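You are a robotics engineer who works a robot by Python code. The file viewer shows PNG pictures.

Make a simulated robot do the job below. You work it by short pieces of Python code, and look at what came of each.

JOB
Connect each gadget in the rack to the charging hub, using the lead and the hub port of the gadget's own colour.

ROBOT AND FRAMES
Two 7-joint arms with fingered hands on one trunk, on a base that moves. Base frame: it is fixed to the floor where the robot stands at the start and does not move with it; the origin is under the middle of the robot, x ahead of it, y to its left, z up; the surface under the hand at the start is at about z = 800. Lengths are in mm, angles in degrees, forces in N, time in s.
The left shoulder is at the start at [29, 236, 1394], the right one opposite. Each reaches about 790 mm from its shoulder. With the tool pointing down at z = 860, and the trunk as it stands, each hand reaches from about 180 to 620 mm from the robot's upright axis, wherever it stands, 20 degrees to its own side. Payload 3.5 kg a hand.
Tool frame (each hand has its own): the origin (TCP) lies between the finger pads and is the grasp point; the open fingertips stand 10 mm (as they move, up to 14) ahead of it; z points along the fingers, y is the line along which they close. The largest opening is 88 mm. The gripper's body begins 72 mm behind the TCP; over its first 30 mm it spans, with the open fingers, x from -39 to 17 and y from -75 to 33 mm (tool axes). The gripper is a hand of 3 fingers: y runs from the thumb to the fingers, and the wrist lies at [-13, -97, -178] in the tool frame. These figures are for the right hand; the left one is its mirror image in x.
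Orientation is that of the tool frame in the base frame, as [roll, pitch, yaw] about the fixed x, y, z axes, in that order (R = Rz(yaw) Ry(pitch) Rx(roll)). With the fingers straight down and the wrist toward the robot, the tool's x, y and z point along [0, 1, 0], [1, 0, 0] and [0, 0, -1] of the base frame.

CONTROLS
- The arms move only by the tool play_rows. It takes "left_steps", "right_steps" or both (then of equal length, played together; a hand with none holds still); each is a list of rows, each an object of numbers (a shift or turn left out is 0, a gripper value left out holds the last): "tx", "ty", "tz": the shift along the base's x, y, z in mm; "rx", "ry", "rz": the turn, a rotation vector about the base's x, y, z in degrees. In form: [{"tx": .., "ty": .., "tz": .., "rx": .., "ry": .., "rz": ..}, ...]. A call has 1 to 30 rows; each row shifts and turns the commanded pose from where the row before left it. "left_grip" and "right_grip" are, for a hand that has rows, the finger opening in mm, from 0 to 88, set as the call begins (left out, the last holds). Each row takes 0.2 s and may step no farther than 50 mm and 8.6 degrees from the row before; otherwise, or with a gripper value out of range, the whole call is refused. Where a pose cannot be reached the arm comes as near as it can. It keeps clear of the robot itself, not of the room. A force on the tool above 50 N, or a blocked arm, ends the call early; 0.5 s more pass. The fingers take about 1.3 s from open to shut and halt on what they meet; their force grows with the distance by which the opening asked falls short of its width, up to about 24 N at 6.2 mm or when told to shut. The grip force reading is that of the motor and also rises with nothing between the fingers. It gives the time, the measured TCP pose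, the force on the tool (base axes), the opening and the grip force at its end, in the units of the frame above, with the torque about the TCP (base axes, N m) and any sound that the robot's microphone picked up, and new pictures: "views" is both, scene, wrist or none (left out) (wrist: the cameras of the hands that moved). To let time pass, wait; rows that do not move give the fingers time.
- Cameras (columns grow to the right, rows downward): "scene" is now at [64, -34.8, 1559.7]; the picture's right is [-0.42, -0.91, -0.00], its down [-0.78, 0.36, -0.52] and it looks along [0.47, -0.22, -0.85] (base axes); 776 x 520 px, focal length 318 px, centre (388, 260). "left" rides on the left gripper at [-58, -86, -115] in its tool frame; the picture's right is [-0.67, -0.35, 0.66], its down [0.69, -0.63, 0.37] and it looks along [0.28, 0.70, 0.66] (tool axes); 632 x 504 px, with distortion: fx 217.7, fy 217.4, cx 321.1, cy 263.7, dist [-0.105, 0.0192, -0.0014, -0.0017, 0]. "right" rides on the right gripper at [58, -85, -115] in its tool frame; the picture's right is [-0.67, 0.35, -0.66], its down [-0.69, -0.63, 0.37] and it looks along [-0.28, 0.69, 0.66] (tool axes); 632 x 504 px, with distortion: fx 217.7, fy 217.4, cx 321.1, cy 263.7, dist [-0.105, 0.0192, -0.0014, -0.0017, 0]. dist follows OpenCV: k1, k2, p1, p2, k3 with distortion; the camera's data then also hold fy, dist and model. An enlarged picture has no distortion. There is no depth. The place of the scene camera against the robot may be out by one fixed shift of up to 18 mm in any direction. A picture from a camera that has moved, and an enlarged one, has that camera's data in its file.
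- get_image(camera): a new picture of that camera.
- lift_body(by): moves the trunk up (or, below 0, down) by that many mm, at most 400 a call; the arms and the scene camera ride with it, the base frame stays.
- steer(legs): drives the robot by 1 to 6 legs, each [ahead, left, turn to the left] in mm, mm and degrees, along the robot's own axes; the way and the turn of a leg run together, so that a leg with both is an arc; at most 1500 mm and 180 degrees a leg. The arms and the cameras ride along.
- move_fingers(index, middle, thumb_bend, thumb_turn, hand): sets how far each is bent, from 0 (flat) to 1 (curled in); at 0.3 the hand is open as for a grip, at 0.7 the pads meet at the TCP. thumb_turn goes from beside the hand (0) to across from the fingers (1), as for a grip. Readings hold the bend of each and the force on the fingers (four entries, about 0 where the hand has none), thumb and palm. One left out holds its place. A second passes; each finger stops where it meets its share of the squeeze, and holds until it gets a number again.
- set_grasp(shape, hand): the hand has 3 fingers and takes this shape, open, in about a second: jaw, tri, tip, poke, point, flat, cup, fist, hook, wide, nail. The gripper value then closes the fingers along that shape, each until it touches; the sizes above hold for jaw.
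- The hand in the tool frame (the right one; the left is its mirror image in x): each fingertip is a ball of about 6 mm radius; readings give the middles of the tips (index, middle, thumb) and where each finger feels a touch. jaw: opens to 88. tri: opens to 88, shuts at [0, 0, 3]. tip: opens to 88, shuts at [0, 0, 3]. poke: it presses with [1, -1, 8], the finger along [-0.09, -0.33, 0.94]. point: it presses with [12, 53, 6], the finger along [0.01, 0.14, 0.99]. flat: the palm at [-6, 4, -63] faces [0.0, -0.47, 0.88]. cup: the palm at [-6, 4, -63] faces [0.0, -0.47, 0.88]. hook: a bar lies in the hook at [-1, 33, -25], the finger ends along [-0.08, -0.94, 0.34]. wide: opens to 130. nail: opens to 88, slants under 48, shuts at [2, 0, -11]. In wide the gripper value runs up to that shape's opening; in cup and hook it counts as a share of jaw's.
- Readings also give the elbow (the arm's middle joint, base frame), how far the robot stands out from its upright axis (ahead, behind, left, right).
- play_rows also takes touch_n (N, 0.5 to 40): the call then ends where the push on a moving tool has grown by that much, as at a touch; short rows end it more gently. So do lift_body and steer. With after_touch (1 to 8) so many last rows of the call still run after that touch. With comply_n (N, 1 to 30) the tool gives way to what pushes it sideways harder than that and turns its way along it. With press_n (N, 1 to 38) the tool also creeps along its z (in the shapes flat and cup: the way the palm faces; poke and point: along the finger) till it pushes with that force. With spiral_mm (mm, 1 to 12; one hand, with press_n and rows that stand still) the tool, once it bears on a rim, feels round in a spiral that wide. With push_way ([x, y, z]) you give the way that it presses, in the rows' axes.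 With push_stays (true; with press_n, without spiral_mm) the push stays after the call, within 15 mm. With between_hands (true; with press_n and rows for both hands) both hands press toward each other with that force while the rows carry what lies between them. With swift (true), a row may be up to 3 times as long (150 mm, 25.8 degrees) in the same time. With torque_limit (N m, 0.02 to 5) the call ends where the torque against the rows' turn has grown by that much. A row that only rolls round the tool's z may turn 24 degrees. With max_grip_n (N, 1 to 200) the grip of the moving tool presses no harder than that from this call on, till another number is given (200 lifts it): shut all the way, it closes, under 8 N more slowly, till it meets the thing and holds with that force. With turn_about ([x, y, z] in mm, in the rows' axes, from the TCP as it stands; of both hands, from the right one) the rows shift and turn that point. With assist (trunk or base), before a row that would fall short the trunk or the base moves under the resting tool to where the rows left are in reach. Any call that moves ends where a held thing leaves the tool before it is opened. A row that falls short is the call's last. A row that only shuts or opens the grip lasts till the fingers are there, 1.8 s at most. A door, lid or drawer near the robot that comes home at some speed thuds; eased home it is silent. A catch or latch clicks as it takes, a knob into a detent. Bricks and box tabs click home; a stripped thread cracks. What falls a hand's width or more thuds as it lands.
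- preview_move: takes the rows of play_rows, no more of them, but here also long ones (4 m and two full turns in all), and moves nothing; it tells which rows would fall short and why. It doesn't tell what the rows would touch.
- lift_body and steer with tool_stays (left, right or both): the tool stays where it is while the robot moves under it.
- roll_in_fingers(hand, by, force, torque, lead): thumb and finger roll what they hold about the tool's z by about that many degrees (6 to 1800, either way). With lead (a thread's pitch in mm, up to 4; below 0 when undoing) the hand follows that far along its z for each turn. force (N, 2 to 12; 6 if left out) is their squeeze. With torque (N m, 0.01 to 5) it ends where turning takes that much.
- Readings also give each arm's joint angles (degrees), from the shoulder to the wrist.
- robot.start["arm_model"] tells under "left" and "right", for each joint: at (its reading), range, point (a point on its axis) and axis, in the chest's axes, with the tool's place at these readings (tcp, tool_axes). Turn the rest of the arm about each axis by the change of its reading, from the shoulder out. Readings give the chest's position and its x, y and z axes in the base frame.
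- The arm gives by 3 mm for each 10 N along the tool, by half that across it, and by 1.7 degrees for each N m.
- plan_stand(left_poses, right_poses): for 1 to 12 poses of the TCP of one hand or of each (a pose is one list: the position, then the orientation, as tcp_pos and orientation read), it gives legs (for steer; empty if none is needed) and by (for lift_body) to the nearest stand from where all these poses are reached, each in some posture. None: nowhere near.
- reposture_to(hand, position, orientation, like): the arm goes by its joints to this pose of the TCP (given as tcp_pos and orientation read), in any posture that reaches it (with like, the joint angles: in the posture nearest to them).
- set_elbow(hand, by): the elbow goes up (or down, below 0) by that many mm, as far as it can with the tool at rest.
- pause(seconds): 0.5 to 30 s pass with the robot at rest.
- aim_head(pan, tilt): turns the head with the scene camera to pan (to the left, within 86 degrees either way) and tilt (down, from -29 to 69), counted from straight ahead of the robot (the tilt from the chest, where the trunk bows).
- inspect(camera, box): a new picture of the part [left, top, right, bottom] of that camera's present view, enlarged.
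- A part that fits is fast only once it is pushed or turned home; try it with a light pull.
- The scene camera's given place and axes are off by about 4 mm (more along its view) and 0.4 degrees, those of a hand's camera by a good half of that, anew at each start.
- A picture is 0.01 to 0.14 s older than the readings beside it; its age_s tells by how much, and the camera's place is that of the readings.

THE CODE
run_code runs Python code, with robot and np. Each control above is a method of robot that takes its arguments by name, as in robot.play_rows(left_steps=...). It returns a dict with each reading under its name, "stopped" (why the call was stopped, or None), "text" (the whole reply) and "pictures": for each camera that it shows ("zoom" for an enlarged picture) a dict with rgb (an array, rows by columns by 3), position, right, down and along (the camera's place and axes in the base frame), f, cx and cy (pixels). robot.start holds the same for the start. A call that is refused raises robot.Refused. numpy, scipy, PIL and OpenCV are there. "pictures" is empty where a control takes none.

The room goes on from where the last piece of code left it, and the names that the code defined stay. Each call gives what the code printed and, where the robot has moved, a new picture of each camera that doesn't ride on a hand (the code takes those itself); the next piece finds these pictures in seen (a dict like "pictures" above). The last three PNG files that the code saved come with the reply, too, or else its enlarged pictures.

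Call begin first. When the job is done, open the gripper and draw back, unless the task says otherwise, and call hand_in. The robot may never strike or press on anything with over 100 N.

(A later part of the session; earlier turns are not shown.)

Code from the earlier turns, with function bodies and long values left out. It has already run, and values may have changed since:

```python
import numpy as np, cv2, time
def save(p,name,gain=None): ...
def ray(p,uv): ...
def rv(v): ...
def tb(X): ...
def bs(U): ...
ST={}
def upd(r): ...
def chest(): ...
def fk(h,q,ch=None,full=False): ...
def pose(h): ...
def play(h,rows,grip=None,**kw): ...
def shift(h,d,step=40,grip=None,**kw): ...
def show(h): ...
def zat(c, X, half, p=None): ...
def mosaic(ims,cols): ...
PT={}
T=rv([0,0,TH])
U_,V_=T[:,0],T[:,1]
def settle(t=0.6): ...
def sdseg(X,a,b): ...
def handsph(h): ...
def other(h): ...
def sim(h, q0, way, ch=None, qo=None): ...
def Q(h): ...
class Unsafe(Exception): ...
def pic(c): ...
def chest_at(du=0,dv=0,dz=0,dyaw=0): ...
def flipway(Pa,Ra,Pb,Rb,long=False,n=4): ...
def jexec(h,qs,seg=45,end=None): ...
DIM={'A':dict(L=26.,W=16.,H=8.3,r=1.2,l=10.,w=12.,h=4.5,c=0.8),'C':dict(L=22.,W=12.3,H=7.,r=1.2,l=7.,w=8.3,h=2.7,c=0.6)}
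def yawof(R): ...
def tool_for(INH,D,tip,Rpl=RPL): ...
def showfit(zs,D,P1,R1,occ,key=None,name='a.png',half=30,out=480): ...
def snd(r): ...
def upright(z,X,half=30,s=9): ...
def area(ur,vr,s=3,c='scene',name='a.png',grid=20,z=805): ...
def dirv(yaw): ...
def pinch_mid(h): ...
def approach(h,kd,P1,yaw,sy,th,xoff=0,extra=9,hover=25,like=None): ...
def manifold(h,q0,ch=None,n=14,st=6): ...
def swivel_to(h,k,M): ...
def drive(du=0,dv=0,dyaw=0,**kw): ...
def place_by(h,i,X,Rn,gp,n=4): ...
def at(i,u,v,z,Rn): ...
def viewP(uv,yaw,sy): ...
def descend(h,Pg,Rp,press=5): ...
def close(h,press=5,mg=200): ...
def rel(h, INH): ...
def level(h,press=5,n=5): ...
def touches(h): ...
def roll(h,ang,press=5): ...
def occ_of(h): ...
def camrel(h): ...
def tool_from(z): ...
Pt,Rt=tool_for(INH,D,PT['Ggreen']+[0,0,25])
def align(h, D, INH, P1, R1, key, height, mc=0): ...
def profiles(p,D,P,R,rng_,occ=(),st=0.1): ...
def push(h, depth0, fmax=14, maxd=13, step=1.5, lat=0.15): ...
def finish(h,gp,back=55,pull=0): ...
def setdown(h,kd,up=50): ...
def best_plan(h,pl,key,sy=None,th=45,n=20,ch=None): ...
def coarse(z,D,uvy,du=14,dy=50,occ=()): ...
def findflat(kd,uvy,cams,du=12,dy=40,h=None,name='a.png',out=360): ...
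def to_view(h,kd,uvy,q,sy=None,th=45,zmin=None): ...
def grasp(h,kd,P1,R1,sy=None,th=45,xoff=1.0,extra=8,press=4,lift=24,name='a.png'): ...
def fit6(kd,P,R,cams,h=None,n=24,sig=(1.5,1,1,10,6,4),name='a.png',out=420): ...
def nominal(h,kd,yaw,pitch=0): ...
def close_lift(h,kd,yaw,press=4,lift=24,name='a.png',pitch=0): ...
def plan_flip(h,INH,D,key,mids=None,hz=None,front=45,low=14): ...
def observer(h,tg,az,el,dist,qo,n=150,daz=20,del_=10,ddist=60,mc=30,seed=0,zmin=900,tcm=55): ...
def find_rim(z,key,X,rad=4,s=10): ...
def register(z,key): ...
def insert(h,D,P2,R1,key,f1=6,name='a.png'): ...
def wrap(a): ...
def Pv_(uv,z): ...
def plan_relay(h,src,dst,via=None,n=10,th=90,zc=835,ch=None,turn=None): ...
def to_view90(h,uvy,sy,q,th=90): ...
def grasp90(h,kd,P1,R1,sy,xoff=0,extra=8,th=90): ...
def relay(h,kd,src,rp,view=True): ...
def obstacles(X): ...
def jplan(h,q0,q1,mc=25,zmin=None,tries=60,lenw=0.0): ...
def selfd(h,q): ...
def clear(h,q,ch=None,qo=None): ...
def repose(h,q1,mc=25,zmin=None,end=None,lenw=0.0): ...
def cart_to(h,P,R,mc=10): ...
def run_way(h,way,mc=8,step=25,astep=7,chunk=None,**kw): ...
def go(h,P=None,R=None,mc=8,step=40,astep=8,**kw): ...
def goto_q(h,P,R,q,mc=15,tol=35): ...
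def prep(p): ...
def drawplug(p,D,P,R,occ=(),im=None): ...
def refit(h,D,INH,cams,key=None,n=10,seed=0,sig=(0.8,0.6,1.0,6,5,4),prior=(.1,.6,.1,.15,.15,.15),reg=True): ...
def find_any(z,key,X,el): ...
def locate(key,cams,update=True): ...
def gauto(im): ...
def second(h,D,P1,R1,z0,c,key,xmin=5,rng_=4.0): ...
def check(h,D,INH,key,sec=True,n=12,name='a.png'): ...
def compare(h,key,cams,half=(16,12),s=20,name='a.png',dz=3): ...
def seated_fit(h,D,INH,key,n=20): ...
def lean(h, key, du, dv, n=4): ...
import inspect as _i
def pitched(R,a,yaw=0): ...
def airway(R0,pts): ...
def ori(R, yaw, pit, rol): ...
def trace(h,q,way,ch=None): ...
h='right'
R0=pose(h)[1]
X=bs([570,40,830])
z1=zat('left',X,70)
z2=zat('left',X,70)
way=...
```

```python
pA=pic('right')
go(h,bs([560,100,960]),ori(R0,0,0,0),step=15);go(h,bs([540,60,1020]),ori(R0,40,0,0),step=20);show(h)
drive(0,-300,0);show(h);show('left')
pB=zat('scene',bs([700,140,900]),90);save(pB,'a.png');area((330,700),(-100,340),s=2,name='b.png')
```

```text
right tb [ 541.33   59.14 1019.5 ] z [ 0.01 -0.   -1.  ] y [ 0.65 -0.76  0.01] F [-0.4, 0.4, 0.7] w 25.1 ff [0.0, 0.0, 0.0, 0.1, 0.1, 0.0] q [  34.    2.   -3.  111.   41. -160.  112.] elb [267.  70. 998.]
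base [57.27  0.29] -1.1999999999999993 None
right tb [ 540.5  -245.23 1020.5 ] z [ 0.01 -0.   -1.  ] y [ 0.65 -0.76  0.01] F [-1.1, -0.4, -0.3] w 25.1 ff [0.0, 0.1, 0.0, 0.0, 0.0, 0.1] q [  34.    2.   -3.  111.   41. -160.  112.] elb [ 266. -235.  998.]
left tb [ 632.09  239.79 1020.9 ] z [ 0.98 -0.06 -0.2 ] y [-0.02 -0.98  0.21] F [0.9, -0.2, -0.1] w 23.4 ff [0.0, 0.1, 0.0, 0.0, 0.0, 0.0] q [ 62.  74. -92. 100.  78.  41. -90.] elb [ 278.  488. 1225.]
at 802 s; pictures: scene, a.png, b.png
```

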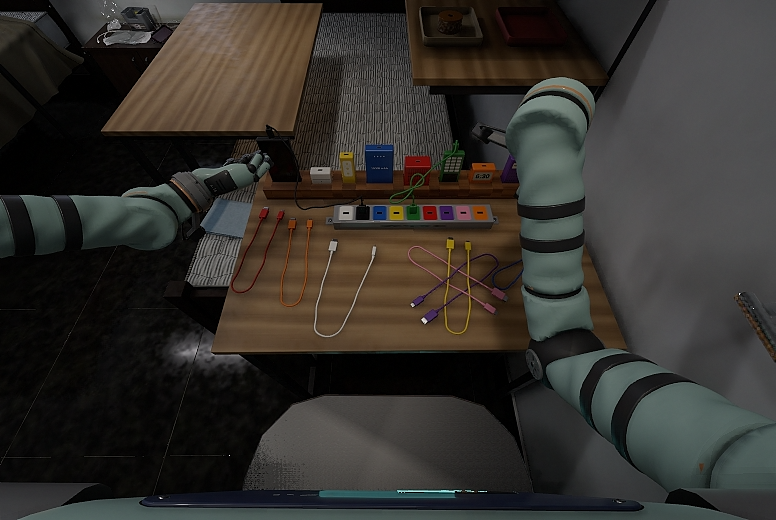

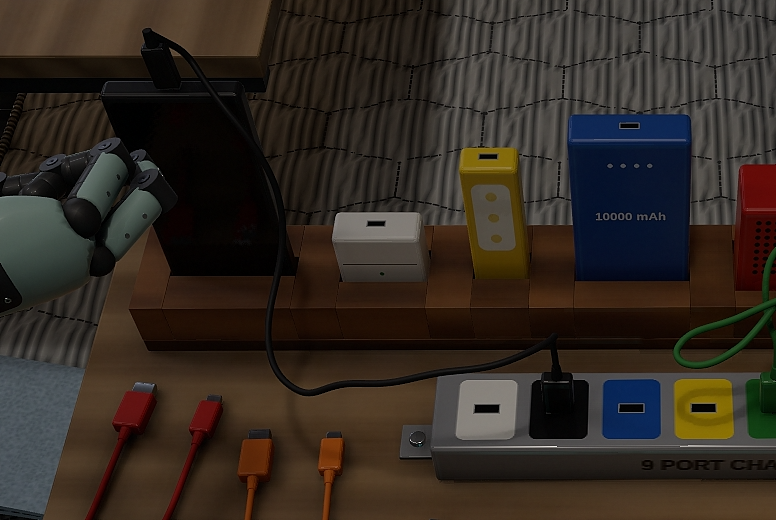

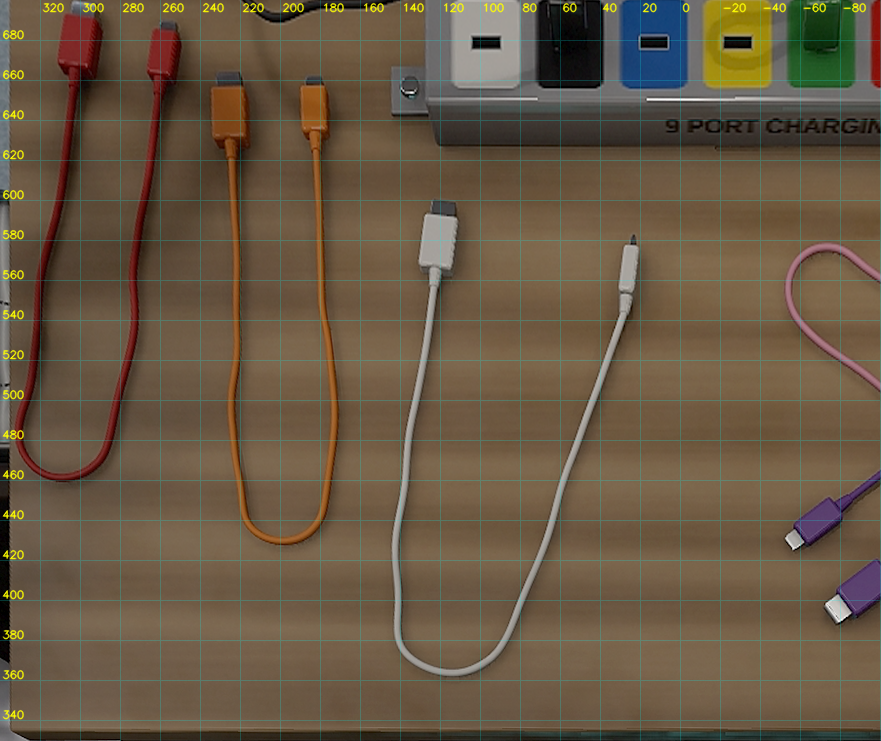

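```python
def dens(pl,n=8):
    pl=np.array(pl,float);t=np.arange(len(pl));tt=np.linspace(0,len(pl)-1,(len(pl)-1)*n+1);return np.c_[np.interp(tt,t,pl[:,0]),np.interp(tt,t,pl[:,1])]
def curve3(pa,la,pb,lb):
    # for each point of la, where its ray meets the sheet of rays of lb (order kept)
    da=[ray(pa,x) for x in la];db=np.array([ray(pb,x) for x in dens(lb,12)]);out=[];C=[];XX=[]
    for d in da:
        d=d/np.linalg.norm(d);e=db/np.linalg.norm(db,axis=1)[:,None];w=pa['position']-pb['position'];b=e@d;D_=w@d;E=e@w
        s=(b*E-D_)/(1-b*b);t=(E-b*D_)/(1-b*b);X=pa['position']+s[:,None]*d;Y=pb['position']+t[:,None]*e
        C.append(np.linalg.norm(X-Y,axis=1)+1e3*((s<20)|(t<20)));XX.append(X)
    C=np.array(C);S=C.copy();B=np.zeros(C.shape,int)
    for i in range(1,len(C)):
        m=np.minimum.accumulate(S[i-1]);B[i]=[np.argmin(S[i-1][:j+1]) for j in range(C.shape[1])];S[i]=C[i]+m
    j=np.argmin(S[-1])
    for i in range(len(C)-1,-1,-1): out.append((*tb(XX[i][j]).round(),round(C[i,j],1)));j=B[i,j]
    return np.array(out[::-1])
la=[(557,370),(553,342),(520,356),(470,370),(420,377),(360,384),(305,391),(275,370),(268,330),(277,270),(280,215),(258,150),(225,105),(190,60),(150,35)]
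lb=[(270,200),(283,183),(297,170),(315,177),(323,198),(305,235),(275,268),(238,291),(200,322),(150,334),(100,331),(50,313),(0,283)]
print(curve3(pB,la[:10],pA,lb))
```

```text
Traceback (most recent call last):
  File "code162", line 18, in <module>
    print(curve3(pB,la[:10],pA,lb))
          ~~~~~~^^^^^^^^^^^^^^^^^^
  File "code162", line 7, in curve3
    d=d/np.linalg.norm(d);e=db/np.linalg.norm(db,axis=1)[:,None];w=pa['position']-pb['position'];b=e@d;D_=w@d;E=e@w
                                                                                                   ~^~
ValueError: matmul: Input operand 1 has a mismatch in its core dimension 0, with gufunc signature (n?,k),(k,m?)->(n?,m?) (size 2 is different from 3)
at 802 s; pictures: none, as the robot has not moved
```

```python
print(ray(pB,(557,370)))
def curve3(pa,la,pb,lb):
    da=[ray(pa,x)[1] for x in la];db=np.array([ray(pb,x)[1] for x in dens(lb,12)]);out=[];C=[];XX=[];oa=np.array(pa['position']);ob=np.array(pb['position'])
    for d in da:
        d=d/np.linalg.norm(d);e=db/np.linalg.norm(db,axis=1)[:,None];w=oa-ob;b=e@d;D_=w@d;E=e@w
        s=(b*E-D_)/(1-b*b);t=(E-b*D_)/(1-b*b);X=oa+s[:,None]*d;Y=ob+t[:,None]*e
        C.append(np.linalg.norm(X-Y,axis=1)+1e3*((s<20)|(t<20)));XX.append(X)
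    C=np.array(C);S=C.copy();B=np.zeros(C.shape,int)
    for i in range(1,len(C)):
        m=np.minimum.accumulate(S[i-1]);B[i]=[np.argmin(S[i-1][:j+1]) for j in range(C.shape[1])];S[i]=C[i]+m
    j=np.argmin(S[-1])
    for i in range(len(C)-1,-1,-1): out.append((*tb(XX[i][j]).round(),round(C[i,j],1)));j=B[i,j]
    return np.array(out[::-1])
print(curve3(pB,la[:10],pA,lb))
```

```text
(array([ 153.81,  -43.71, 1416.27]), array([ 0.66, -0.12, -0.74]))
[[656.   52.  863.    0.4]
 [655.   52.  885.    0. ]
 [632.   67.  900.    0.1]
 [624.   92.  899.    0.4]
 [620.  117.  898.    0.5]
 [624.  149.  888.    0.2]
 [632.  181.  874.    0.1]
 [657.  202.  863.    0.2]
 [678.  207.  871.    0.3]
 [680.  193.  912.   17.4]]
at 802 s; pictures: none, as the robot has not moved
```

```python
CAB={'black':np.array([[656,52,863],[655,52,885],[632,67,900],[624,92,899],[620,117,898],[624,149,888],[632,181,874],[657,202,863],[678,207,871],[700,205,900],[740,215,950],[765,235,975],[762,247,992.]])}
def cabclear(h,way,P0=None):
    hs,hr,nm=handsph(h);Pa,Ra=P0 or pose(h);out=[]
    for Pb,Rb in way:
        b=(1e3,)
        for P,R in flipway(Pa,Ra,Pb,Rb,False,5):
            X=(P+hs@R.T)@T
            for k,c in CAB.items():
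                for a_,b_ in zip(c[:-1],c[1:]):
                    dd=sdseg(X,a_,b_)-hr;i=np.argmin(dd);b=min(b,(round(float(dd[i])),k,nm[i]))
        out.append(b);Pa,Ra=Pb,Rb
    return out
h='left';kd='A';key='Hwhite';D=DIM[kd]
Pw,Rw=findflat(kd,(579,121,-5),['scene'],h=h,name='b.png');pl=(*tb(Pw)[:2],yawof(Rw))
for du,dv in((30,0),(30,-40)):
    print(du,dv);o=best_plan(h,pl,key,ch=chest_at(du,dv))
```

```text
found A [576.44 120.55] -7.3 [0.53 0.53 0.53]
30 0
True [  96.   10. -136.   93. -152.   94.   15.] [  41.   36.  -55.   80. -132.   26.  111.] ((26.190066043942693, 'knuckle-table'), (19.731048632285436, 'cam-forearm'), 9)
True [  96.   10. -136.   93. -152.   94.   16.] [  41.   36.  -55.   80. -132.   26.  111.] ((26.190048407155132, 'knuckle-table'), (19.776464130611856, 'cam-forearm'), 9)
30 -40
False [ 31.  25. -56.  99. 117. 127. -70.] [  64.   47.  -96.   81.  141.    7. -122.] ((26.191542354507078, 'knuckle-table'), (26.393765345663077, 'knuckle-plugHblack'), 14)
True [  90.   22. -130.   98.   77. -102. -109.] [ 53.  47. -78.  81.  53.  -9. -37.] ((26.190153808741343, 'knuckle-table'), (24.84585031104251, 'cam-forearm'), 16)
at 802 s; pictures: b.png
```

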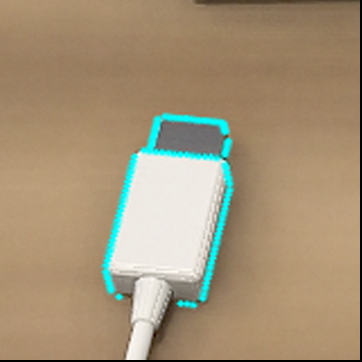

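```python
Ph,Rh=pose(h);go(h,bs([540,240,1010]),Rh)
drive(30,-40,0);print(clear('right',Q('right')))
o=best_plan(h,pl,key);play(h,[{}]*2,grip=D['W']+8)
to_view(h,kd,pl,o[0][2],zmin=900);show(h)
P1,R1=findflat(kd,pl,[h],du=5,dy=12,h=h,name='b.png')
```

```text
base [ 93.18 -44.09] -1.1999999999999993 None
(72.11541676152865, 'upper-rail')
False [ 46.  33. -75.  99. 131. 132. -55.] [  74.   45. -112.   81.  112.   16.  -86.] ((26.19412622882726, 'knuckle-table'), (26.39553192399054, 'knuckle-plugHblack'), 17)
False [ 28.  24. -53.  98. 114. 125. -72.] [  63.   47.  -95.   81.  145.    6. -126.] ((26.193352430708728, 'knuckle-table'), (26.399151317051626, 'knuckle-plugHblack'), 10)
left tb [552.71 140.17 836.9 ] z [ 0.7  -0.09 -0.71] y [0.13 0.99 0.  ] F [-0.4, 0.0, 0.8] w 24.2 ff [0.0, 0.0, 0.0, 0.0, 0.1, 0.0] q [ 39.  35. -74. 100. 128. 128. -52.] elb [ 315.  323. 1038.]
found A [575.68 120.05] -7.6 [0.94 0.94 0.93]
at 816 s; pictures: scene, b.png
```

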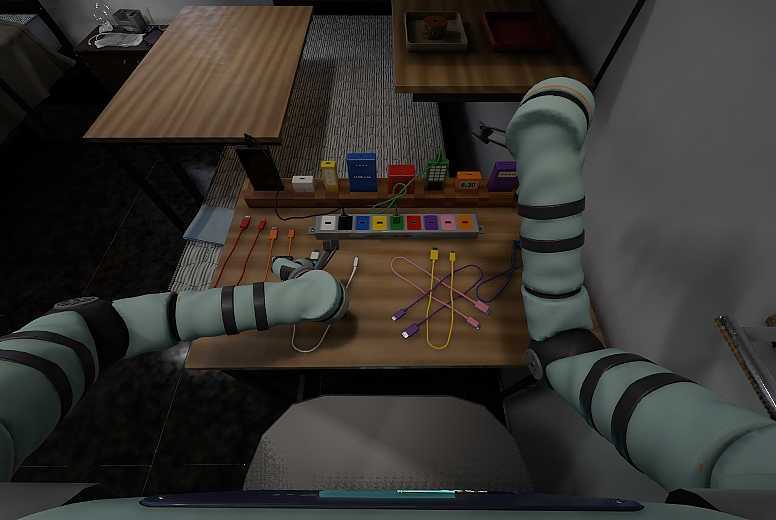

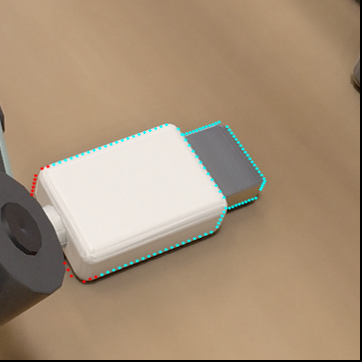

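```python
INH=grasp(h,kd,P1,R1,th=45,xoff=0.5)
print('in-hand angle',np.degrees(np.arccos(INH[1][2,0])))
fp=plan_flip(h,INH,D,key,mids=[[545,100,880],[545,110,900]],front=70);print(cabclear(h,fp[0][2]))
```

```text
STOP stopped in row 9 (left hand): the force on the tool changed by as much as was asked; the commanded pose now lies on the row's line, as far along as the tool got
tips [578.83 138.52 806.9  573.65 101.88 807.32] F [0.17 0.21 2.71] [4.7, 0.2, 0.1, 0.1, 0.4, 0.0]
 touches [[580.7, 134.0, 799.2], None, [576.2, 99.4, 799.5]]
closed [578.88 131.13 805.5  574.83 107.06 805.11] 13.5 [10.7, 0.0, 0.0, 0.0, 10.5, 0.0]
fit [0.85 0.84 0.84] [0.85] moved [ 2.    1.02 -1.67] [ 1.6 -1.2  0.9] tips [[-0.8, 12.2, 1.4], [-2.6, -13.1, 1.0]] reg []
 w 11.6 9.1
in-hand angle 46.16299471808075
14.996409120846756 False (array([  75.,   42., -115.,   78.,  112.,   19.,  -86.]), (14.996409120846756, 'knuckle-plugHblack'), 15)
13.995930213862529 False (array([  74.,   43., -114.,   78.,  113.,   18.,  -87.]), (14.995930213862529, 'knuckle-plugHblack'), 15)
[(60, 'black', 'knuckle'), (60, 'black', 'knuckle'), (59, 'black', 'knuckle'), (66, 'black', 'knuckle'), (84, 'black', 'knuckle'), (46, 'black', 'thumb'), (-14, 'black', 'thumb')]
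at 830 s; pictures: scene, a.png
```

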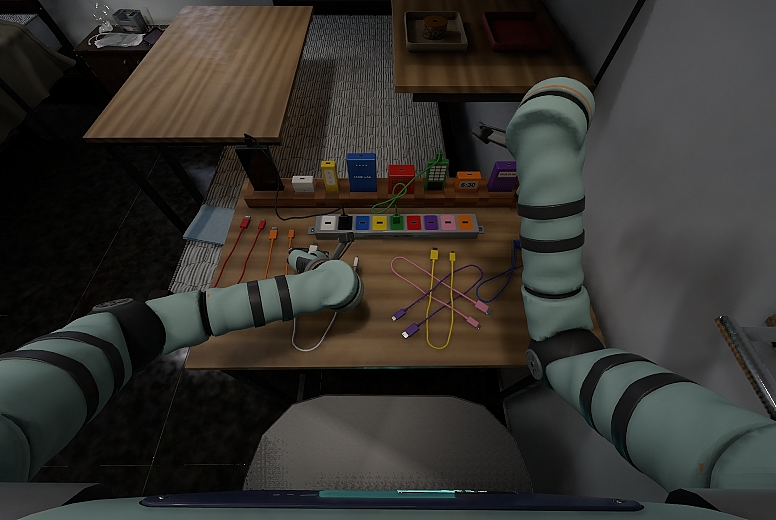

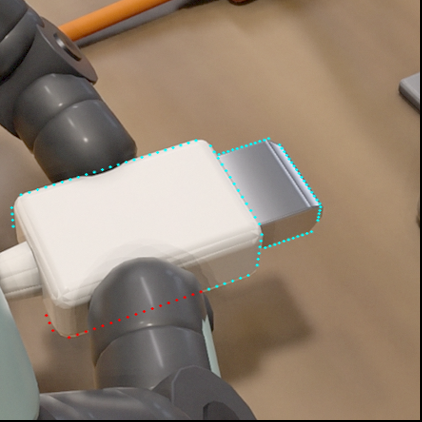

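```python
print(ST['left_finger forces'])
run_way(h,fp[0][2][:-1],step=20,astep=6);settle(.5);show(h)
INH,P1,R1,zs,occ=refit(h,D,INH,[h],key,reg=False);showfit(zs,D,P1,R1,occ,name='b.png')
ob=observer('right',PT[key]+[0,0,8],-105,22,210,fp[0][3],n=250,daz=12,del_=8)
```

```text
[9.1, 0.0, 0.0, 0.1, 9.0, 0.0]
left tb [596.14  90.67 862.7 ] z [ 0.72  0.02 -0.7 ] y [ 0.01 -1.   -0.02] F [0.6, 0.2, 0.1] w 11.3 ff [9.4, 0.0, 0.0, 0.1, 9.3, 0.1] q [  84.   48. -126.  100.  128.   34. -107.] elb [ 410.  332. 1235.]
fit [0.92 0.91 0.91] [0.92] moved [ 0.22 -0.48  0.31] [-0.8 -1.5  2.6] tips [[-0.9, 11.7, 1.1], [-2.7, -13.4, 2.3]] reg []
  tip-port [-71.43  -0.72  13.76] ang [-0.9 -1.9  2.4]
at 840 s; pictures: scene, b.png
```

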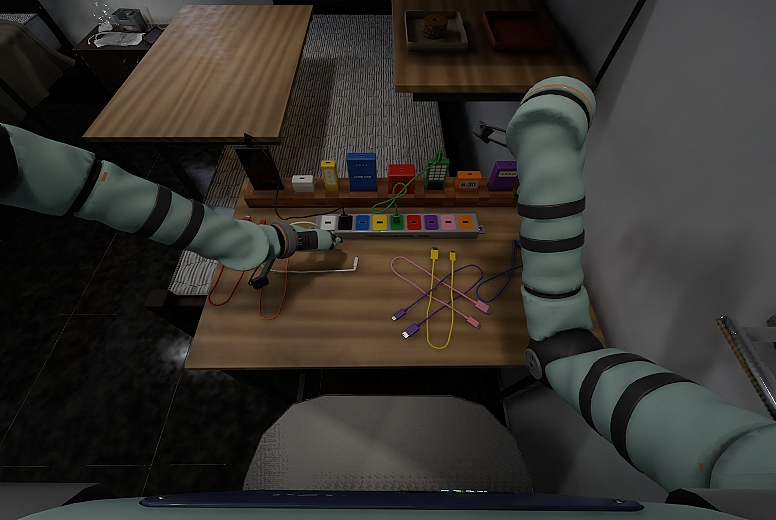

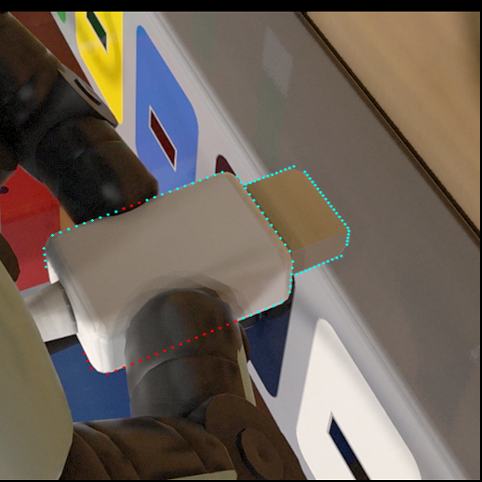

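```python
print(ST['left_grasp_force'],ST['right_grasp_force'])
r=play(h,[{}]*3,grip=0,max_grip_n=200);print(r['left_finger forces'],r['left_grasp_force'],r['left_width'])
ob=observer('right',PT[key]+[0,0,8],-95,25,230,fp[0][3],n=400,daz=20,del_=10,mc=20)
save(pic('left'),'a.png')
```

```text
10.8 0.2
[9.4, 0.0, 0.0, 0.0, 9.4, 0.0] 10.4 11.3
obs [566. -78. 904.] [  60.  -10.   63.   37.   60. -152.  129.] ((42.80881340159878, 'cam-plugGgreen'), -85, 28, 284)
obs [599.  43. 910.] [  58.  -13.   35.   30.   70. -115.  146.] ((44.3321203241174, 'knuckle-other knuckle'), -79, 32, 203)
at 841 s; pictures: scene, a.png
```

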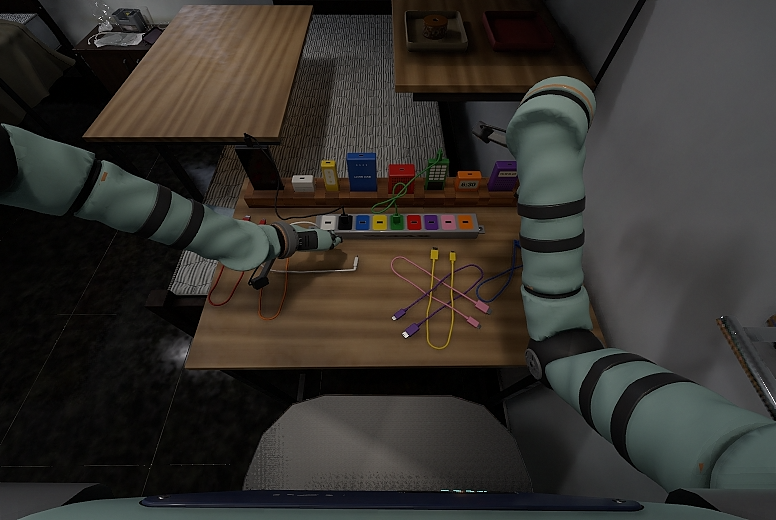

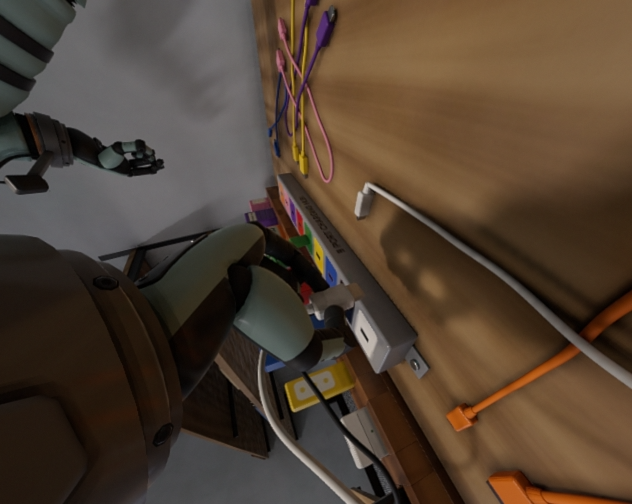

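```python
pG1=zat('scene',bs([700,-90,900]),62);pG2=zat('right',bs([700,-90,900]),150);save(pG1,'a.png');save(pG2,'b.png')
```

```text
at 841 s; pictures: a.png, b.png
```

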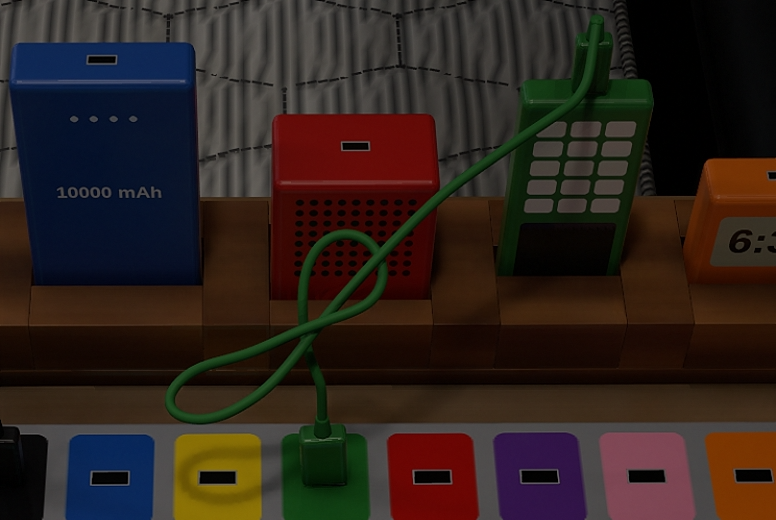

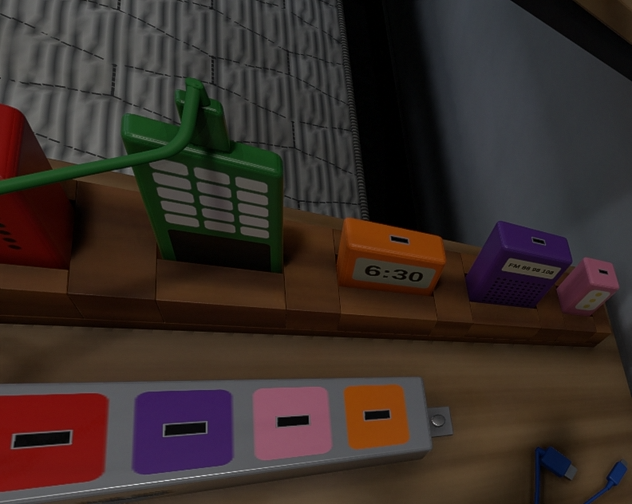

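```python
im=pA['rgb'][10:200,270:400];save(cv2.resize(im,None,fx=4,fy=4,interpolation=cv2.INTER_CUBIC),'a.png')
```

```text
at 841 s; pictures: a.png
```

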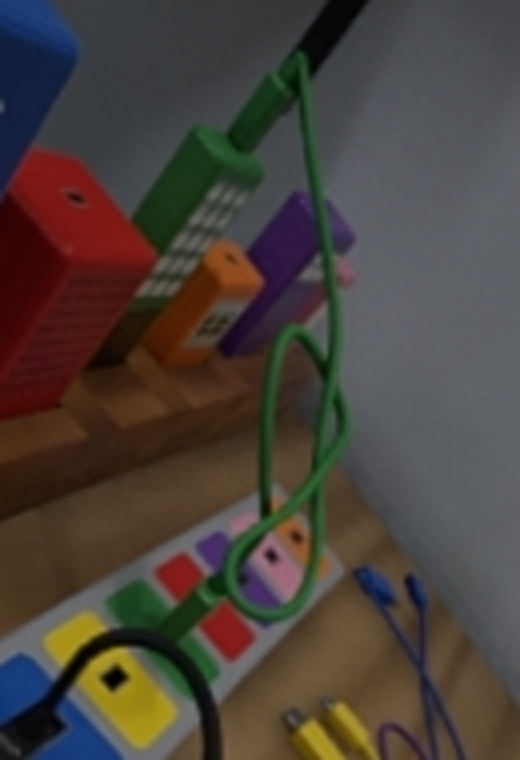

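```python
la=[(323,430),(320,380),(308,340),(303,285),(320,243),(350,234),(378,255),(380,290),(345,315),(270,345),(205,368),(172,400),(195,419),(245,402),(300,350),(360,280),(440,195),(520,137),(585,88),(597,22)]
lb=np.array([(205,595),(240,560),(266,520),(268,420),(275,350),(297,330),(325,365),(343,430),(310,490),(255,535),(228,575),(245,608),(280,613),(310,580),(318,500),(330,400),(333,310),(320,200),(306,110),(301,58)])/4+[270-.4,10-.4]
c=curve3(pG1,la,pA,lb);print(c);CAB['green']=c[:,:3]
for x in ob[:2]:
    print(cabclear('right',[(x[1],x[2])]))
```

```text
[[ 657.   -66.   858.     0. ]
 [ 659.   -64.   883.     0.3]
 [ 667.   -60.   894.     0.6]
 [ 680.   -58.   908.     0. ]
 [ 689.   -64.   919.     0.1]
 [ 690.   -74.   922.     0.6]
 [ 683.   -84.   919.     0.2]
 [ 670.   -84.   915.     0.2]
 [ 662.   -72.   912.     0.3]
 [ 655.   -47.   905.     0.4]
 [ 655.   -24.   893.     0.1]
 [ 647.   -13.   886.     0.1]
 [ 638.   -21.   886.     0. ]
 [ 639.   -38.   894.     0.1]
 [ 654.   -57.   904.     0.1]
 [ 673.   -77.   918.     0.4]
 [ 699.  -105.   931.     0.2]
 [ 721.  -133.   937.     0.3]
 [ 740.  -157.   942.     0.9]
 [ 760.  -161.   953.     0.4]]
[(31, 'green', 'cam')]
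[(0, 'green', 'cam')]
at 841 s; pictures: none, as the robot has not moved
```

```python
goto_q('right',*ob[0][1:4]);show('right')
Pt,Rt=tool_for(INH,D,PT[key]+[0,0,10]);go(h,Pt,Rt,step=8,mc=0);settle(.5)
INH,P1,R1,zs,occ=refit(h,D,INH,[h],key,reg=False);align(h,D,INH,P1,R1,key,6)
INH,P1,R1,P2=check(h,D,INH,key)
```

```text
path 4 (13.001884861538478, 'knuckle-cables') [ 566. -260.  882.] [ 597.  -78. 1044.]
Traceback (most recent call last):
  File "code172", line 1, in <module>
    goto_q('right',*ob[0][1:4]);show('right')
    ~~~~~~^^^^^^^^^^^^^^^^^^^^^
  File "code116", line 35, in goto_q
    return repose(h,q,mc=mc+10,end=(P,R))
  File "code111", line 13, in repose
    try: return jexec(h,qs,end=end)
                ~~~~~^^^^^^^^^^^^^^
Unsafe: stopped (right hand): the arm was blocked (forearm on something outside); the commanded pose is now the measured one
at 842 s; hardest press of base, trunk or arm so far: 49 N; pictures: scene
```

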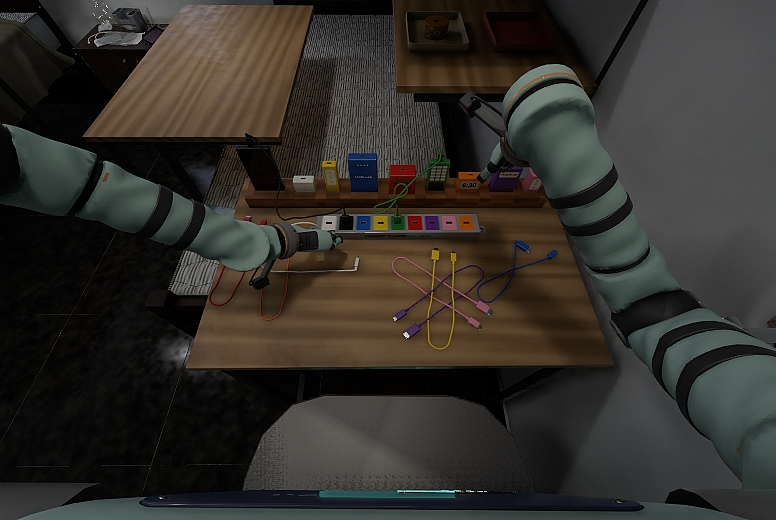

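```python
show('right');show('left');print(clear('right',Q('right')));print(ST['text'][:600])
r=upd(robot.aim_head(pan=-55,tilt=55));save(r['pictures']['scene'],'a.png');pR=r['pictures']['scene']
P,R,pts,axs=fk('right',Q('right'),None,True);print(np.round([tb(p) for p in pts]))
```

```text
right tb [ 593.92 -213.57 1038.  ] z [ 0.14  0.29 -0.95] y [ 0.68 -0.72 -0.12] F [0.6, 0.3, -0.4] w 25.3 ff [0.0, 0.0, 0.0, 0.0, 0.0, 0.1] q [  41.   25.  -21.  113.   76. -150.  147.] elb [ 328. -375. 1045.]
left tb [595.53  91.33 862.4 ] z [ 0.72  0.02 -0.7 ] y [ 0.01 -1.   -0.02] F [0.8, -0.2, 0.4] w 11.3 ff [9.5, 0.0, 0.0, 0.0, 9.4, 0.0] q [  83.   48. -126.  100.  128.   35. -107.] elb [ 409.  331. 1238.]
(-20.60806168585809, 'elbow-rail')
time_s: 841.9
left_tcp_pos: [597.5, -77.4, 862.4]
left_orientation: [-178.5, -45.8, -16.4]
left_ft_force: [0.8, -0.2, 0.4]
left_wrist_torque: [-0.02, -0.02, 0.02]
left_width: 11.3
left_grasp_force: 10.4
left_shape: nail
left_bend: [0.73, 1.0, 0.5, 1.0]
left_finger forces: [9.5, 0.0, 0.0, 0.0, 9.4, 0.0]
left_fingertips: [[-2.6, 10.3, -10.7], [7.2, -1.8, -49.8], [-3.2, -14.8, -11.8]]
left_touch: [[-2.1, 6.3, -9.0], -, [-2.1, -9.8, -12.5]]
left_joint angles: [83.4, 47.9, -126.3, 100.3, 128.0, 34.6, -107.1]
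left_elbow: [485.1, 204.7, 1238.4]
right_tcp_pos: [511.4, -369.9, 1038.0]
right_orientation
[[ 115. -208. 1242.]
 [ 127. -274. 1247.]
 [ 182. -307. 1183.]
 [ 332. -370. 1045.]
 [ 400. -319. 1090.]
 [ 492. -202. 1215.]
 [ 521. -213. 1169.]]
at 844 s; hardest press of base, trunk or arm so far: 49 N; pictures: scene, a.png
```

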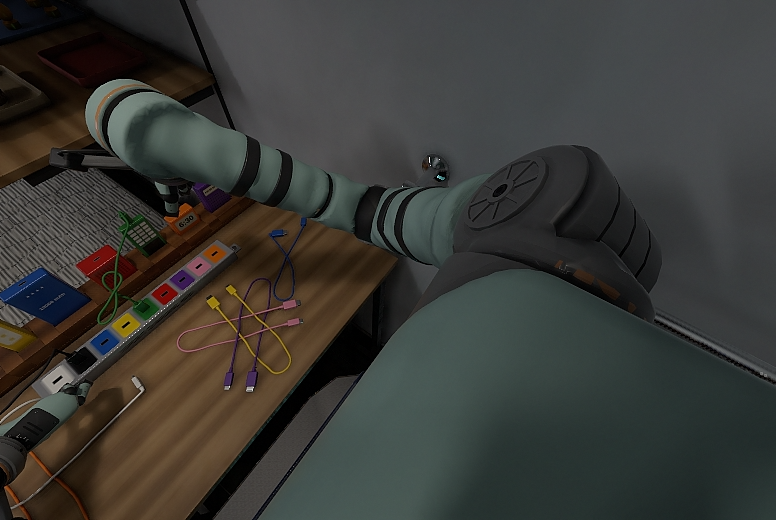

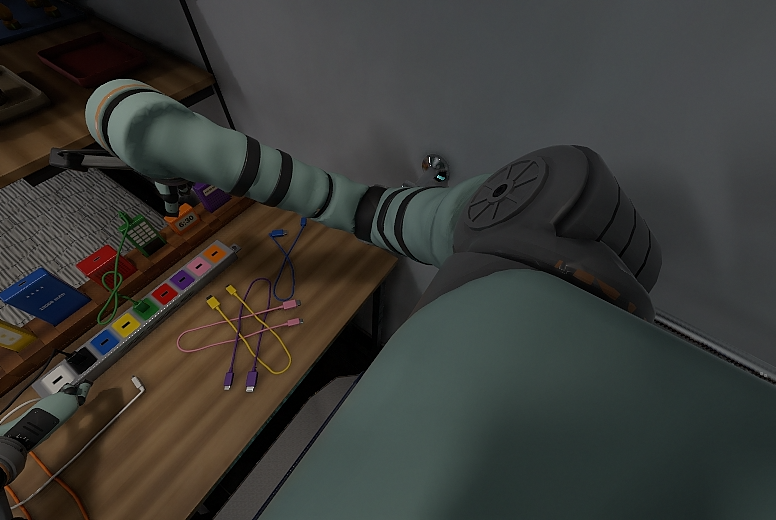

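```python
drive(0,70,0);show('right');print(clear('right',Q('right')))
r=upd(robot.set_elbow(hand='right',by=-25));print(r['stopped']);show('right');print(clear('right',Q('right')))
save(pic('scene'),'a.png');upd(robot.aim_head(pan=0,tilt=55));
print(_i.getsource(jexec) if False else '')
```

```text
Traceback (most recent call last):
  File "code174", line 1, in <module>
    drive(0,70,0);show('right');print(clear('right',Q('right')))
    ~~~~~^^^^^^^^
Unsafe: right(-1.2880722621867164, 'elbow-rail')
at 844 s; hardest press of base, trunk or arm so far: 49 N; pictures: none, as the robot has not moved
```

```python
r=upd(robot.steer(legs=[[-1,70,0]]));print(r['stopped'],tb(chest()[0]));show('right');print(clear('right',Q('right')))
r=upd(robot.set_elbow(hand='right',by=-25));print(r['stopped']);show('right');print(clear('right',Q('right')))
save(pic('scene'),'a.png');upd(robot.aim_head(pan=0,tilt=55));show('left')
```

```text
None [  78.59   32.05 1241.5 ]
right tb [ 594.05 -142.97 1037.  ] z [ 0.14  0.29 -0.95] y [ 0.69 -0.72 -0.12] F [0.0, 0.4, -0.2] w 25.3 ff [0.1, 0.1, 0.0, 0.0, 0.0, 0.0] q [  41.   25.  -21.  113.   76. -150.  148.] elb [ 330. -304. 1047.]
(40.51007625546434, 'elbow-rail')
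None
right tb [ 594.53 -145.74 1038.4 ] z [ 0.14  0.3  -0.94] y [ 0.69 -0.72 -0.12] F [0.4, 0.6, 0.3] w 25.3 ff [0.1, 0.1, 0.1, 0.0, 0.0, 0.0] q [  38.   17.  -15.  112.   69. -154.  140.] elb [ 322. -270. 1024.]
(77.05288778403568, 'elbow-rail')
left tb [595.09 158.86 863.5 ] z [ 0.72  0.02 -0.7 ] y [ 0.01 -1.   -0.02] F [0.8, -0.2, -0.6] w 11.3 ff [9.3, 0.0, 0.0, 0.0, 9.4, 0.1] q [  83.   48. -126.  100.  128.   34. -107.] elb [ 409.  399. 1240.]
at 848 s; hardest press of base, trunk or arm so far: 49 N; pictures: scene, a.png
```

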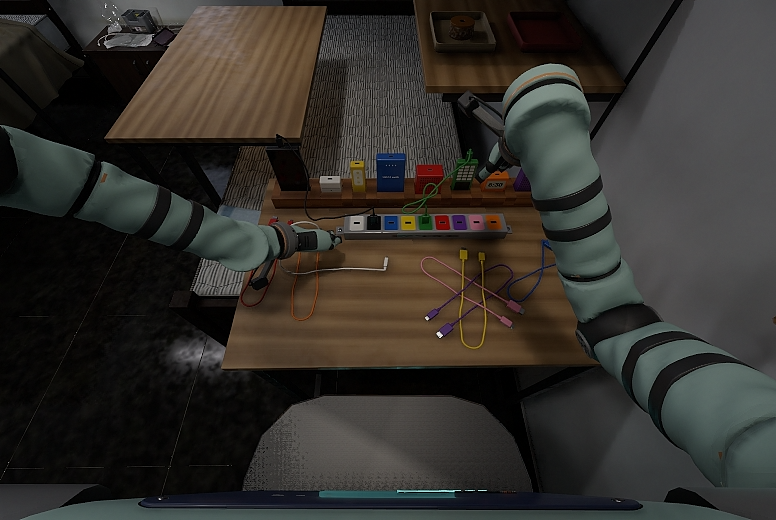

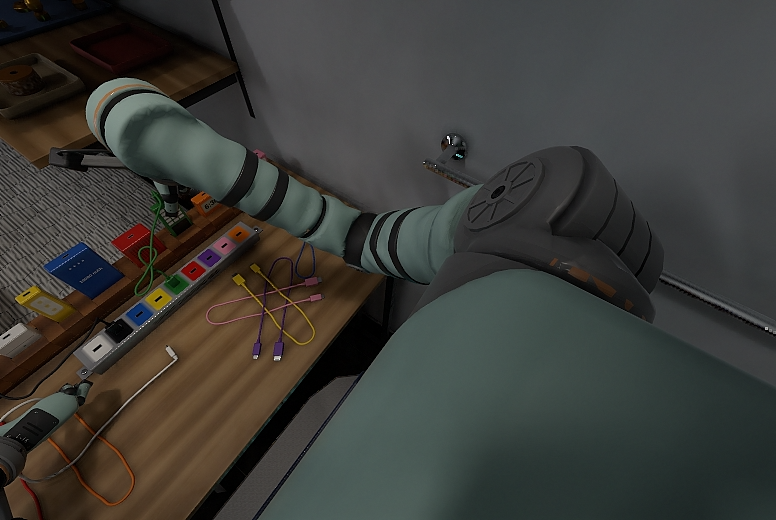

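```python
if '_rp0' not in globals(): _rp0=robot.reposture_to
def _rp(**kw):
    if kw.get('hand')=='right' and tb(chest()[0])[1]<230: raise Unsafe('no right reposture near the rail')
    return _rp0(**kw)
try: robot.reposture_to=_rp;print('patched',robot.reposture_to is _rp)
except Exception as e: print(e)
def obs_plan(h,ob,n=12,mc=15):
    out=[]
    for x in ob[:n]:
        for w,q,c,jm,lg in cart_to(h,x[1],x[2],min(mc,clear(h,Q(h),qo=Q(other(h)))[0]-1)):
            cc=min(cabclear(h,w))
            if cc[0]>8: out.append((x[0]-min(c[0],40)/8-min(jm,15)/5+5*lg,w,q,c,jm,cc,x[5:]));break
    out.sort(key=lambda x:x[0])
    for x in out[:2]: print('way',tb(x[1][-1][0]).round(),x[2].round(),x[3:])
    return out
h='left';Pt,Rt=tool_for(INH,D,PT[key]+[0,0,10])
for dv in (0,-20,-40):
    ch=chest_at(0,dv);print(dv);trace(h,Q(h),[(Pt-U_*65,Rt),(Pt,Rt),(Pt-[0,0,22],Rt)],ch)
```

```text
patched True
0
[600.  92. 859.] True (76, 'cam-table') 18 [  87.   35. -129.   96.  141.   41. -115.]
[665.  92. 859.] True (29, 'knuckle-plugHblack') 21 [  84.   33. -123.   80.  138.   25. -105.]
[665.  92. 837.] True (13, 'knuckle-plugHblack') 26 [  80.   31. -121.   76.  135.   24. -104.]
-20
[600.  92. 859.] True (76, 'cam-table') 18 [  86.   38. -129.   97.  137.   40. -114.]
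[665.  92. 859.] True (29, 'knuckle-plugHblack') 21 [  83.   36. -122.   81.  134.   24. -103.]
[665.  92. 837.] True (13, 'knuckle-plugHblack') 27 [  79.   35. -120.   77.  130.   23. -102.]
-40
[600.  92. 859.] True (76, 'cam-table') 19 [  85.   41. -128.   98.  134.   38. -112.]
[665.  92. 859.] True (29, 'knuckle-plugHblack') 21 [  82.   39. -121.   82.  129.   23. -100.]
[665.  92. 837.] True (13, 'knuckle-plugHblack') 28 [  78.   38. -119.   78.  126.   22.  -99.]
at 848 s; hardest press of base, trunk or arm so far: 49 N; pictures: none, as the robot has not moved
```

```python
go(h,Pt-U_*65,Rt,step=12)
qo=sim(h,Q(h),[(Pt,Rt)])[0]
ob=observer('right',PT[key]+[0,0,8],-95,25,260,qo,n=500,daz=18,del_=10,mc=20);op=obs_plan('right',ob,n=15)
if op: run_way('right',op[0][1],mc=10,step=30,astep=7);show('right')
```

```text
obs [545. -23. 912.] [  38.   -6.   24.   61.  107. -152.  148.] ((57.38745337371677, 'knuckle-table'), -94, 32, 257)
obs [521. -47. 934.] [  30.   -4.   23.   70.  122. -151.  139.] ((57.76978738949202, 'elbow-trunk'), -101, 30, 301)
way [545. -23. 912.] [  37.   -2.   16.   61.  109. -145.  145.] ((36.774827633539886, 'wrist-cables'), np.float64(3.0), (49, 'green', 'cam'), (-94, 32, 257))
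way [521. -47. 934.] [  28.    0.   16.   70.  122. -142.  134.] ((48.440129955058666, 'wrist-cables'), np.float64(8.742092291248383), (96, 'green', 'knuckle'), (-101, 30, 301))
right tb [545.82 -19.5  913.2 ] z [-0.26  0.96  0.13] y [-0.14  0.09 -0.99] F [-0.3, 0.4, 0.3] w 25.3 ff [0.1, 0.0, 0.0, 0.0, 0.0, 0.1] q [  35.   13.  -11.   63.  120. -120.  136.] elb [ 306. -253. 1009.]
at 856 s; hardest press of base, trunk or arm so far: 49 N; pictures: scene
```

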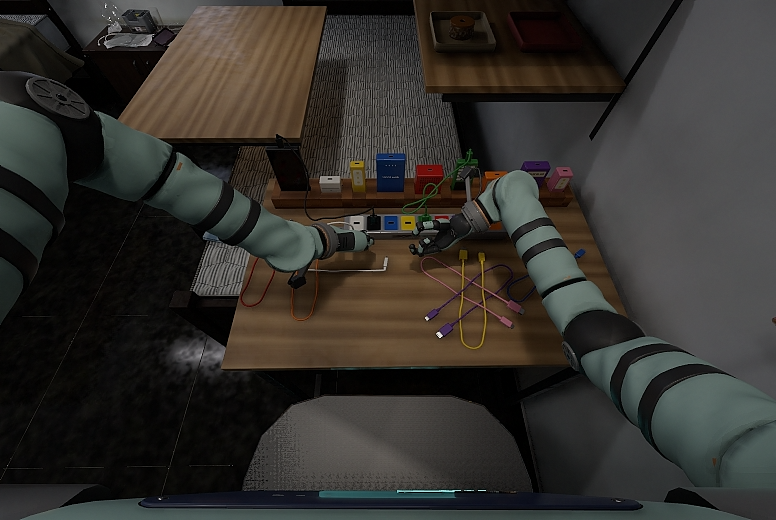

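```python
go(h,Pt,Rt,step=6,mc=0);settle(.5)
INH,P1,R1,zs,occ=refit(h,D,INH,[h],key,reg=False);align(h,D,INH,P1,R1,key,6)
INH,P1,R1,P2=check(h,D,INH,key);save(zat('right',PT[key]+[0,0,40],110),'b.png')
```

```text
fit [0.96 0.96 0.96] [0.96] moved [0.86 0.07 0.59] [ 0.6 -0.4 -2.1] tips [[-0.3, 11.2, 0.9], [-2.6, -12.7, 2.5]] reg []
  tip-port [-0.41  0.32  9.81] ang [ 0.8 -0.3 -1.9]
fit [0.86 0.86 0.86] [0.87] moved [-0.06  0.04  0.02] [-0.4  0.3  0.3] tips [[-0.2, 11.1, 1.0], [-2.6, -12.7, 2.3]] reg [array([-0.69, -0.42, -0.72])]
  tip-port [-0.74  0.96  6.44] ang [-0.5 -0.2  0.3]
second view: score 0.70 slide -2.40 across -0.30 reg None tip-port [-2.58  2.21  7.35]
at 861 s; hardest press of base, trunk or arm so far: 49 N; pictures: scene, a.png, b.png
```

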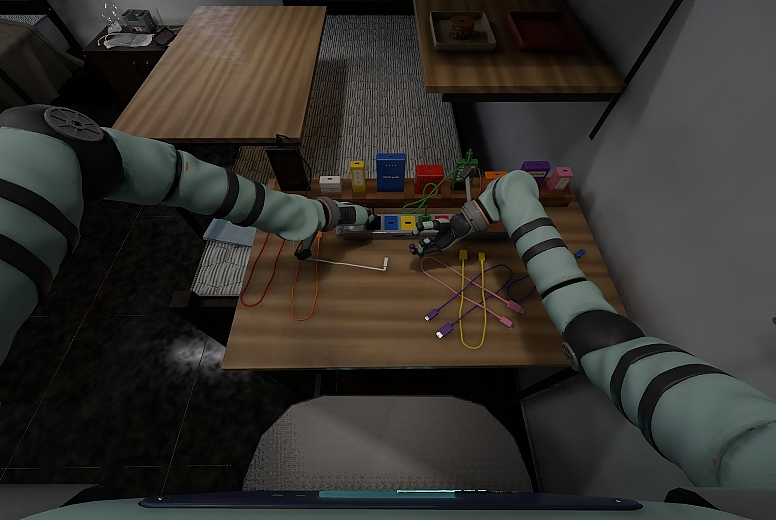

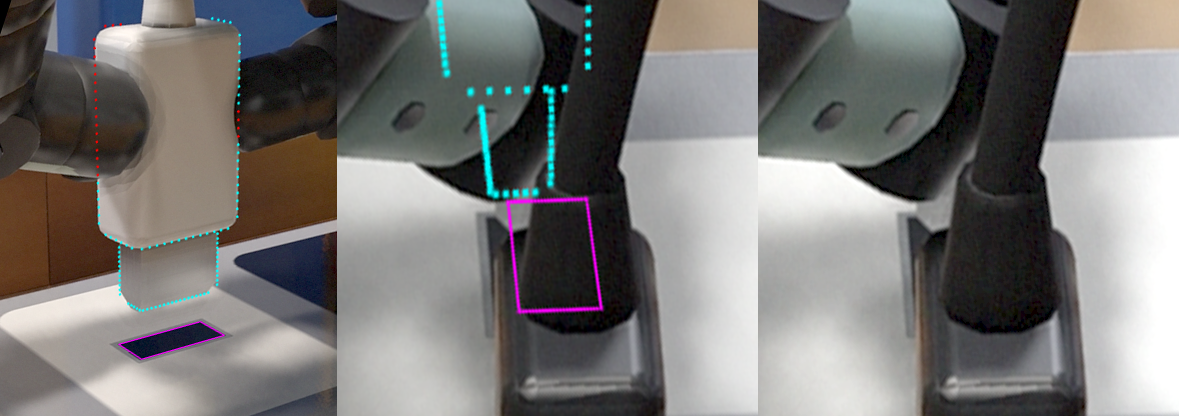

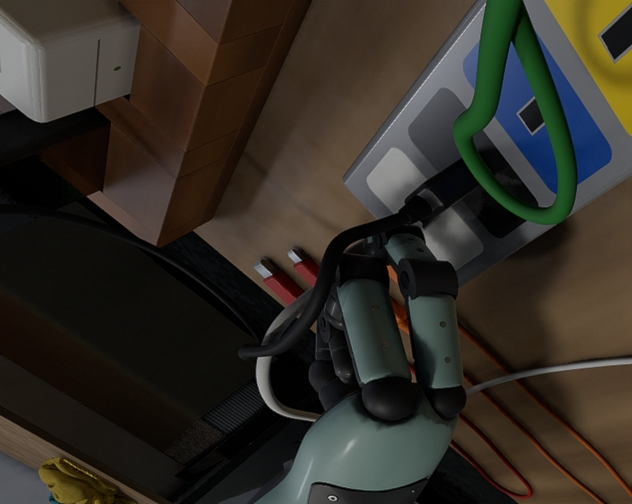

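```python
Pr,Rr=pose('right');go('right',Pr+bs([-65,0,-12]),Rr,step=20);settle(.6)
INH,P1,R1,P2=check(h,D,INH,key)
```

```text
fit [0.89 0.89 0.88] [0.89] moved [ 0.04 -0.    0.02] [-0.   0.2  0.1] tips [[-0.2, 11.1, 1.0], [-2.7, -12.7, 2.3]] reg [array([-0.67, -0.42, -0.7 ])]
  tip-port [-0.76  0.78  6.53] ang [-0.5 -0.   0.4]
second view: score 0.71 slide 0.60 across -0.60 reg None tip-port [-0.3   0.46  6.31]
at 863 s; hardest press of base, trunk or arm so far: 49 N; pictures: scene, a.png
```

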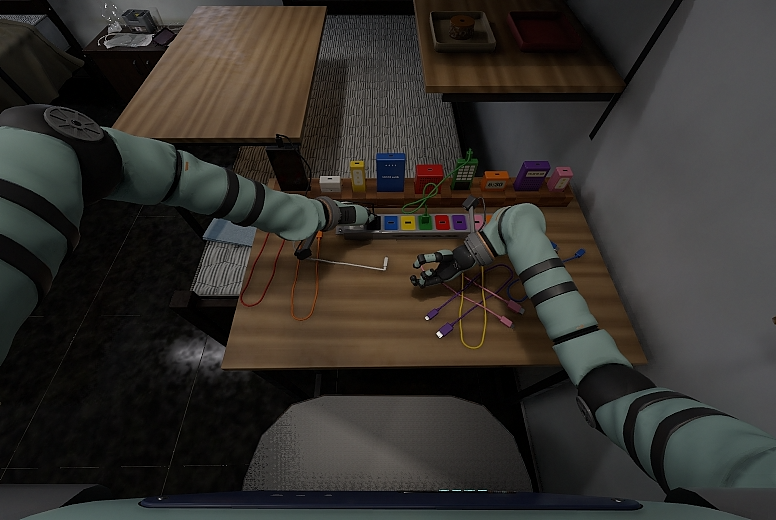

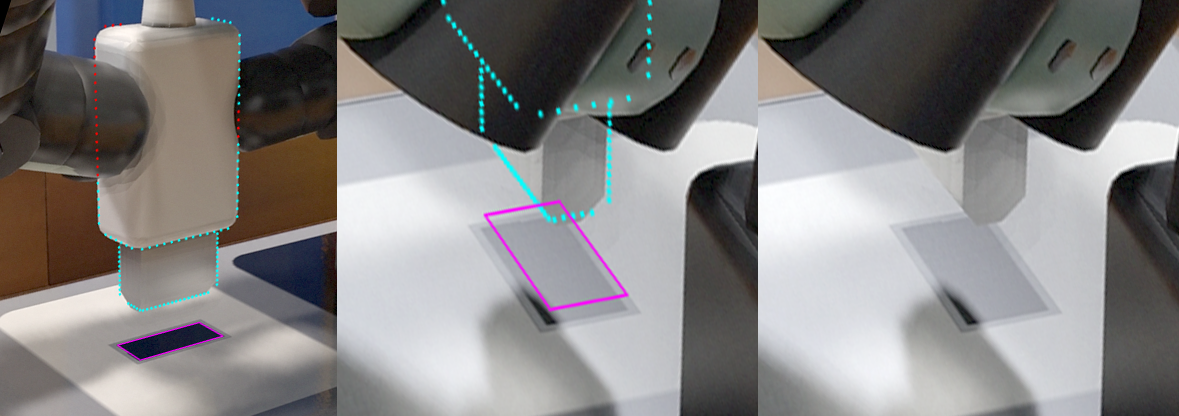

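```python
d,sn=insert(h,D,(P1+P2)/2,R1,key,f1=6);touches(h)
```

```text
1.2:[-0.2, 1.0, 0.5] -0.1:[-0.1, 0.7, 1.6] -1.4:[-1.2, 1.9, 2.9] -2.7:[-1.7, 1.2, 4.3] -4.0:[-1.6, 1.4, 4.2] -5.3:[-0.6, 0.1, 6.0] -6.6:[-2.0, 0.2, 7.1] [] w 10.3 25.2
at 871 s; hardest press of base, trunk or arm so far: 49 N; pictures: scene, a.png
```

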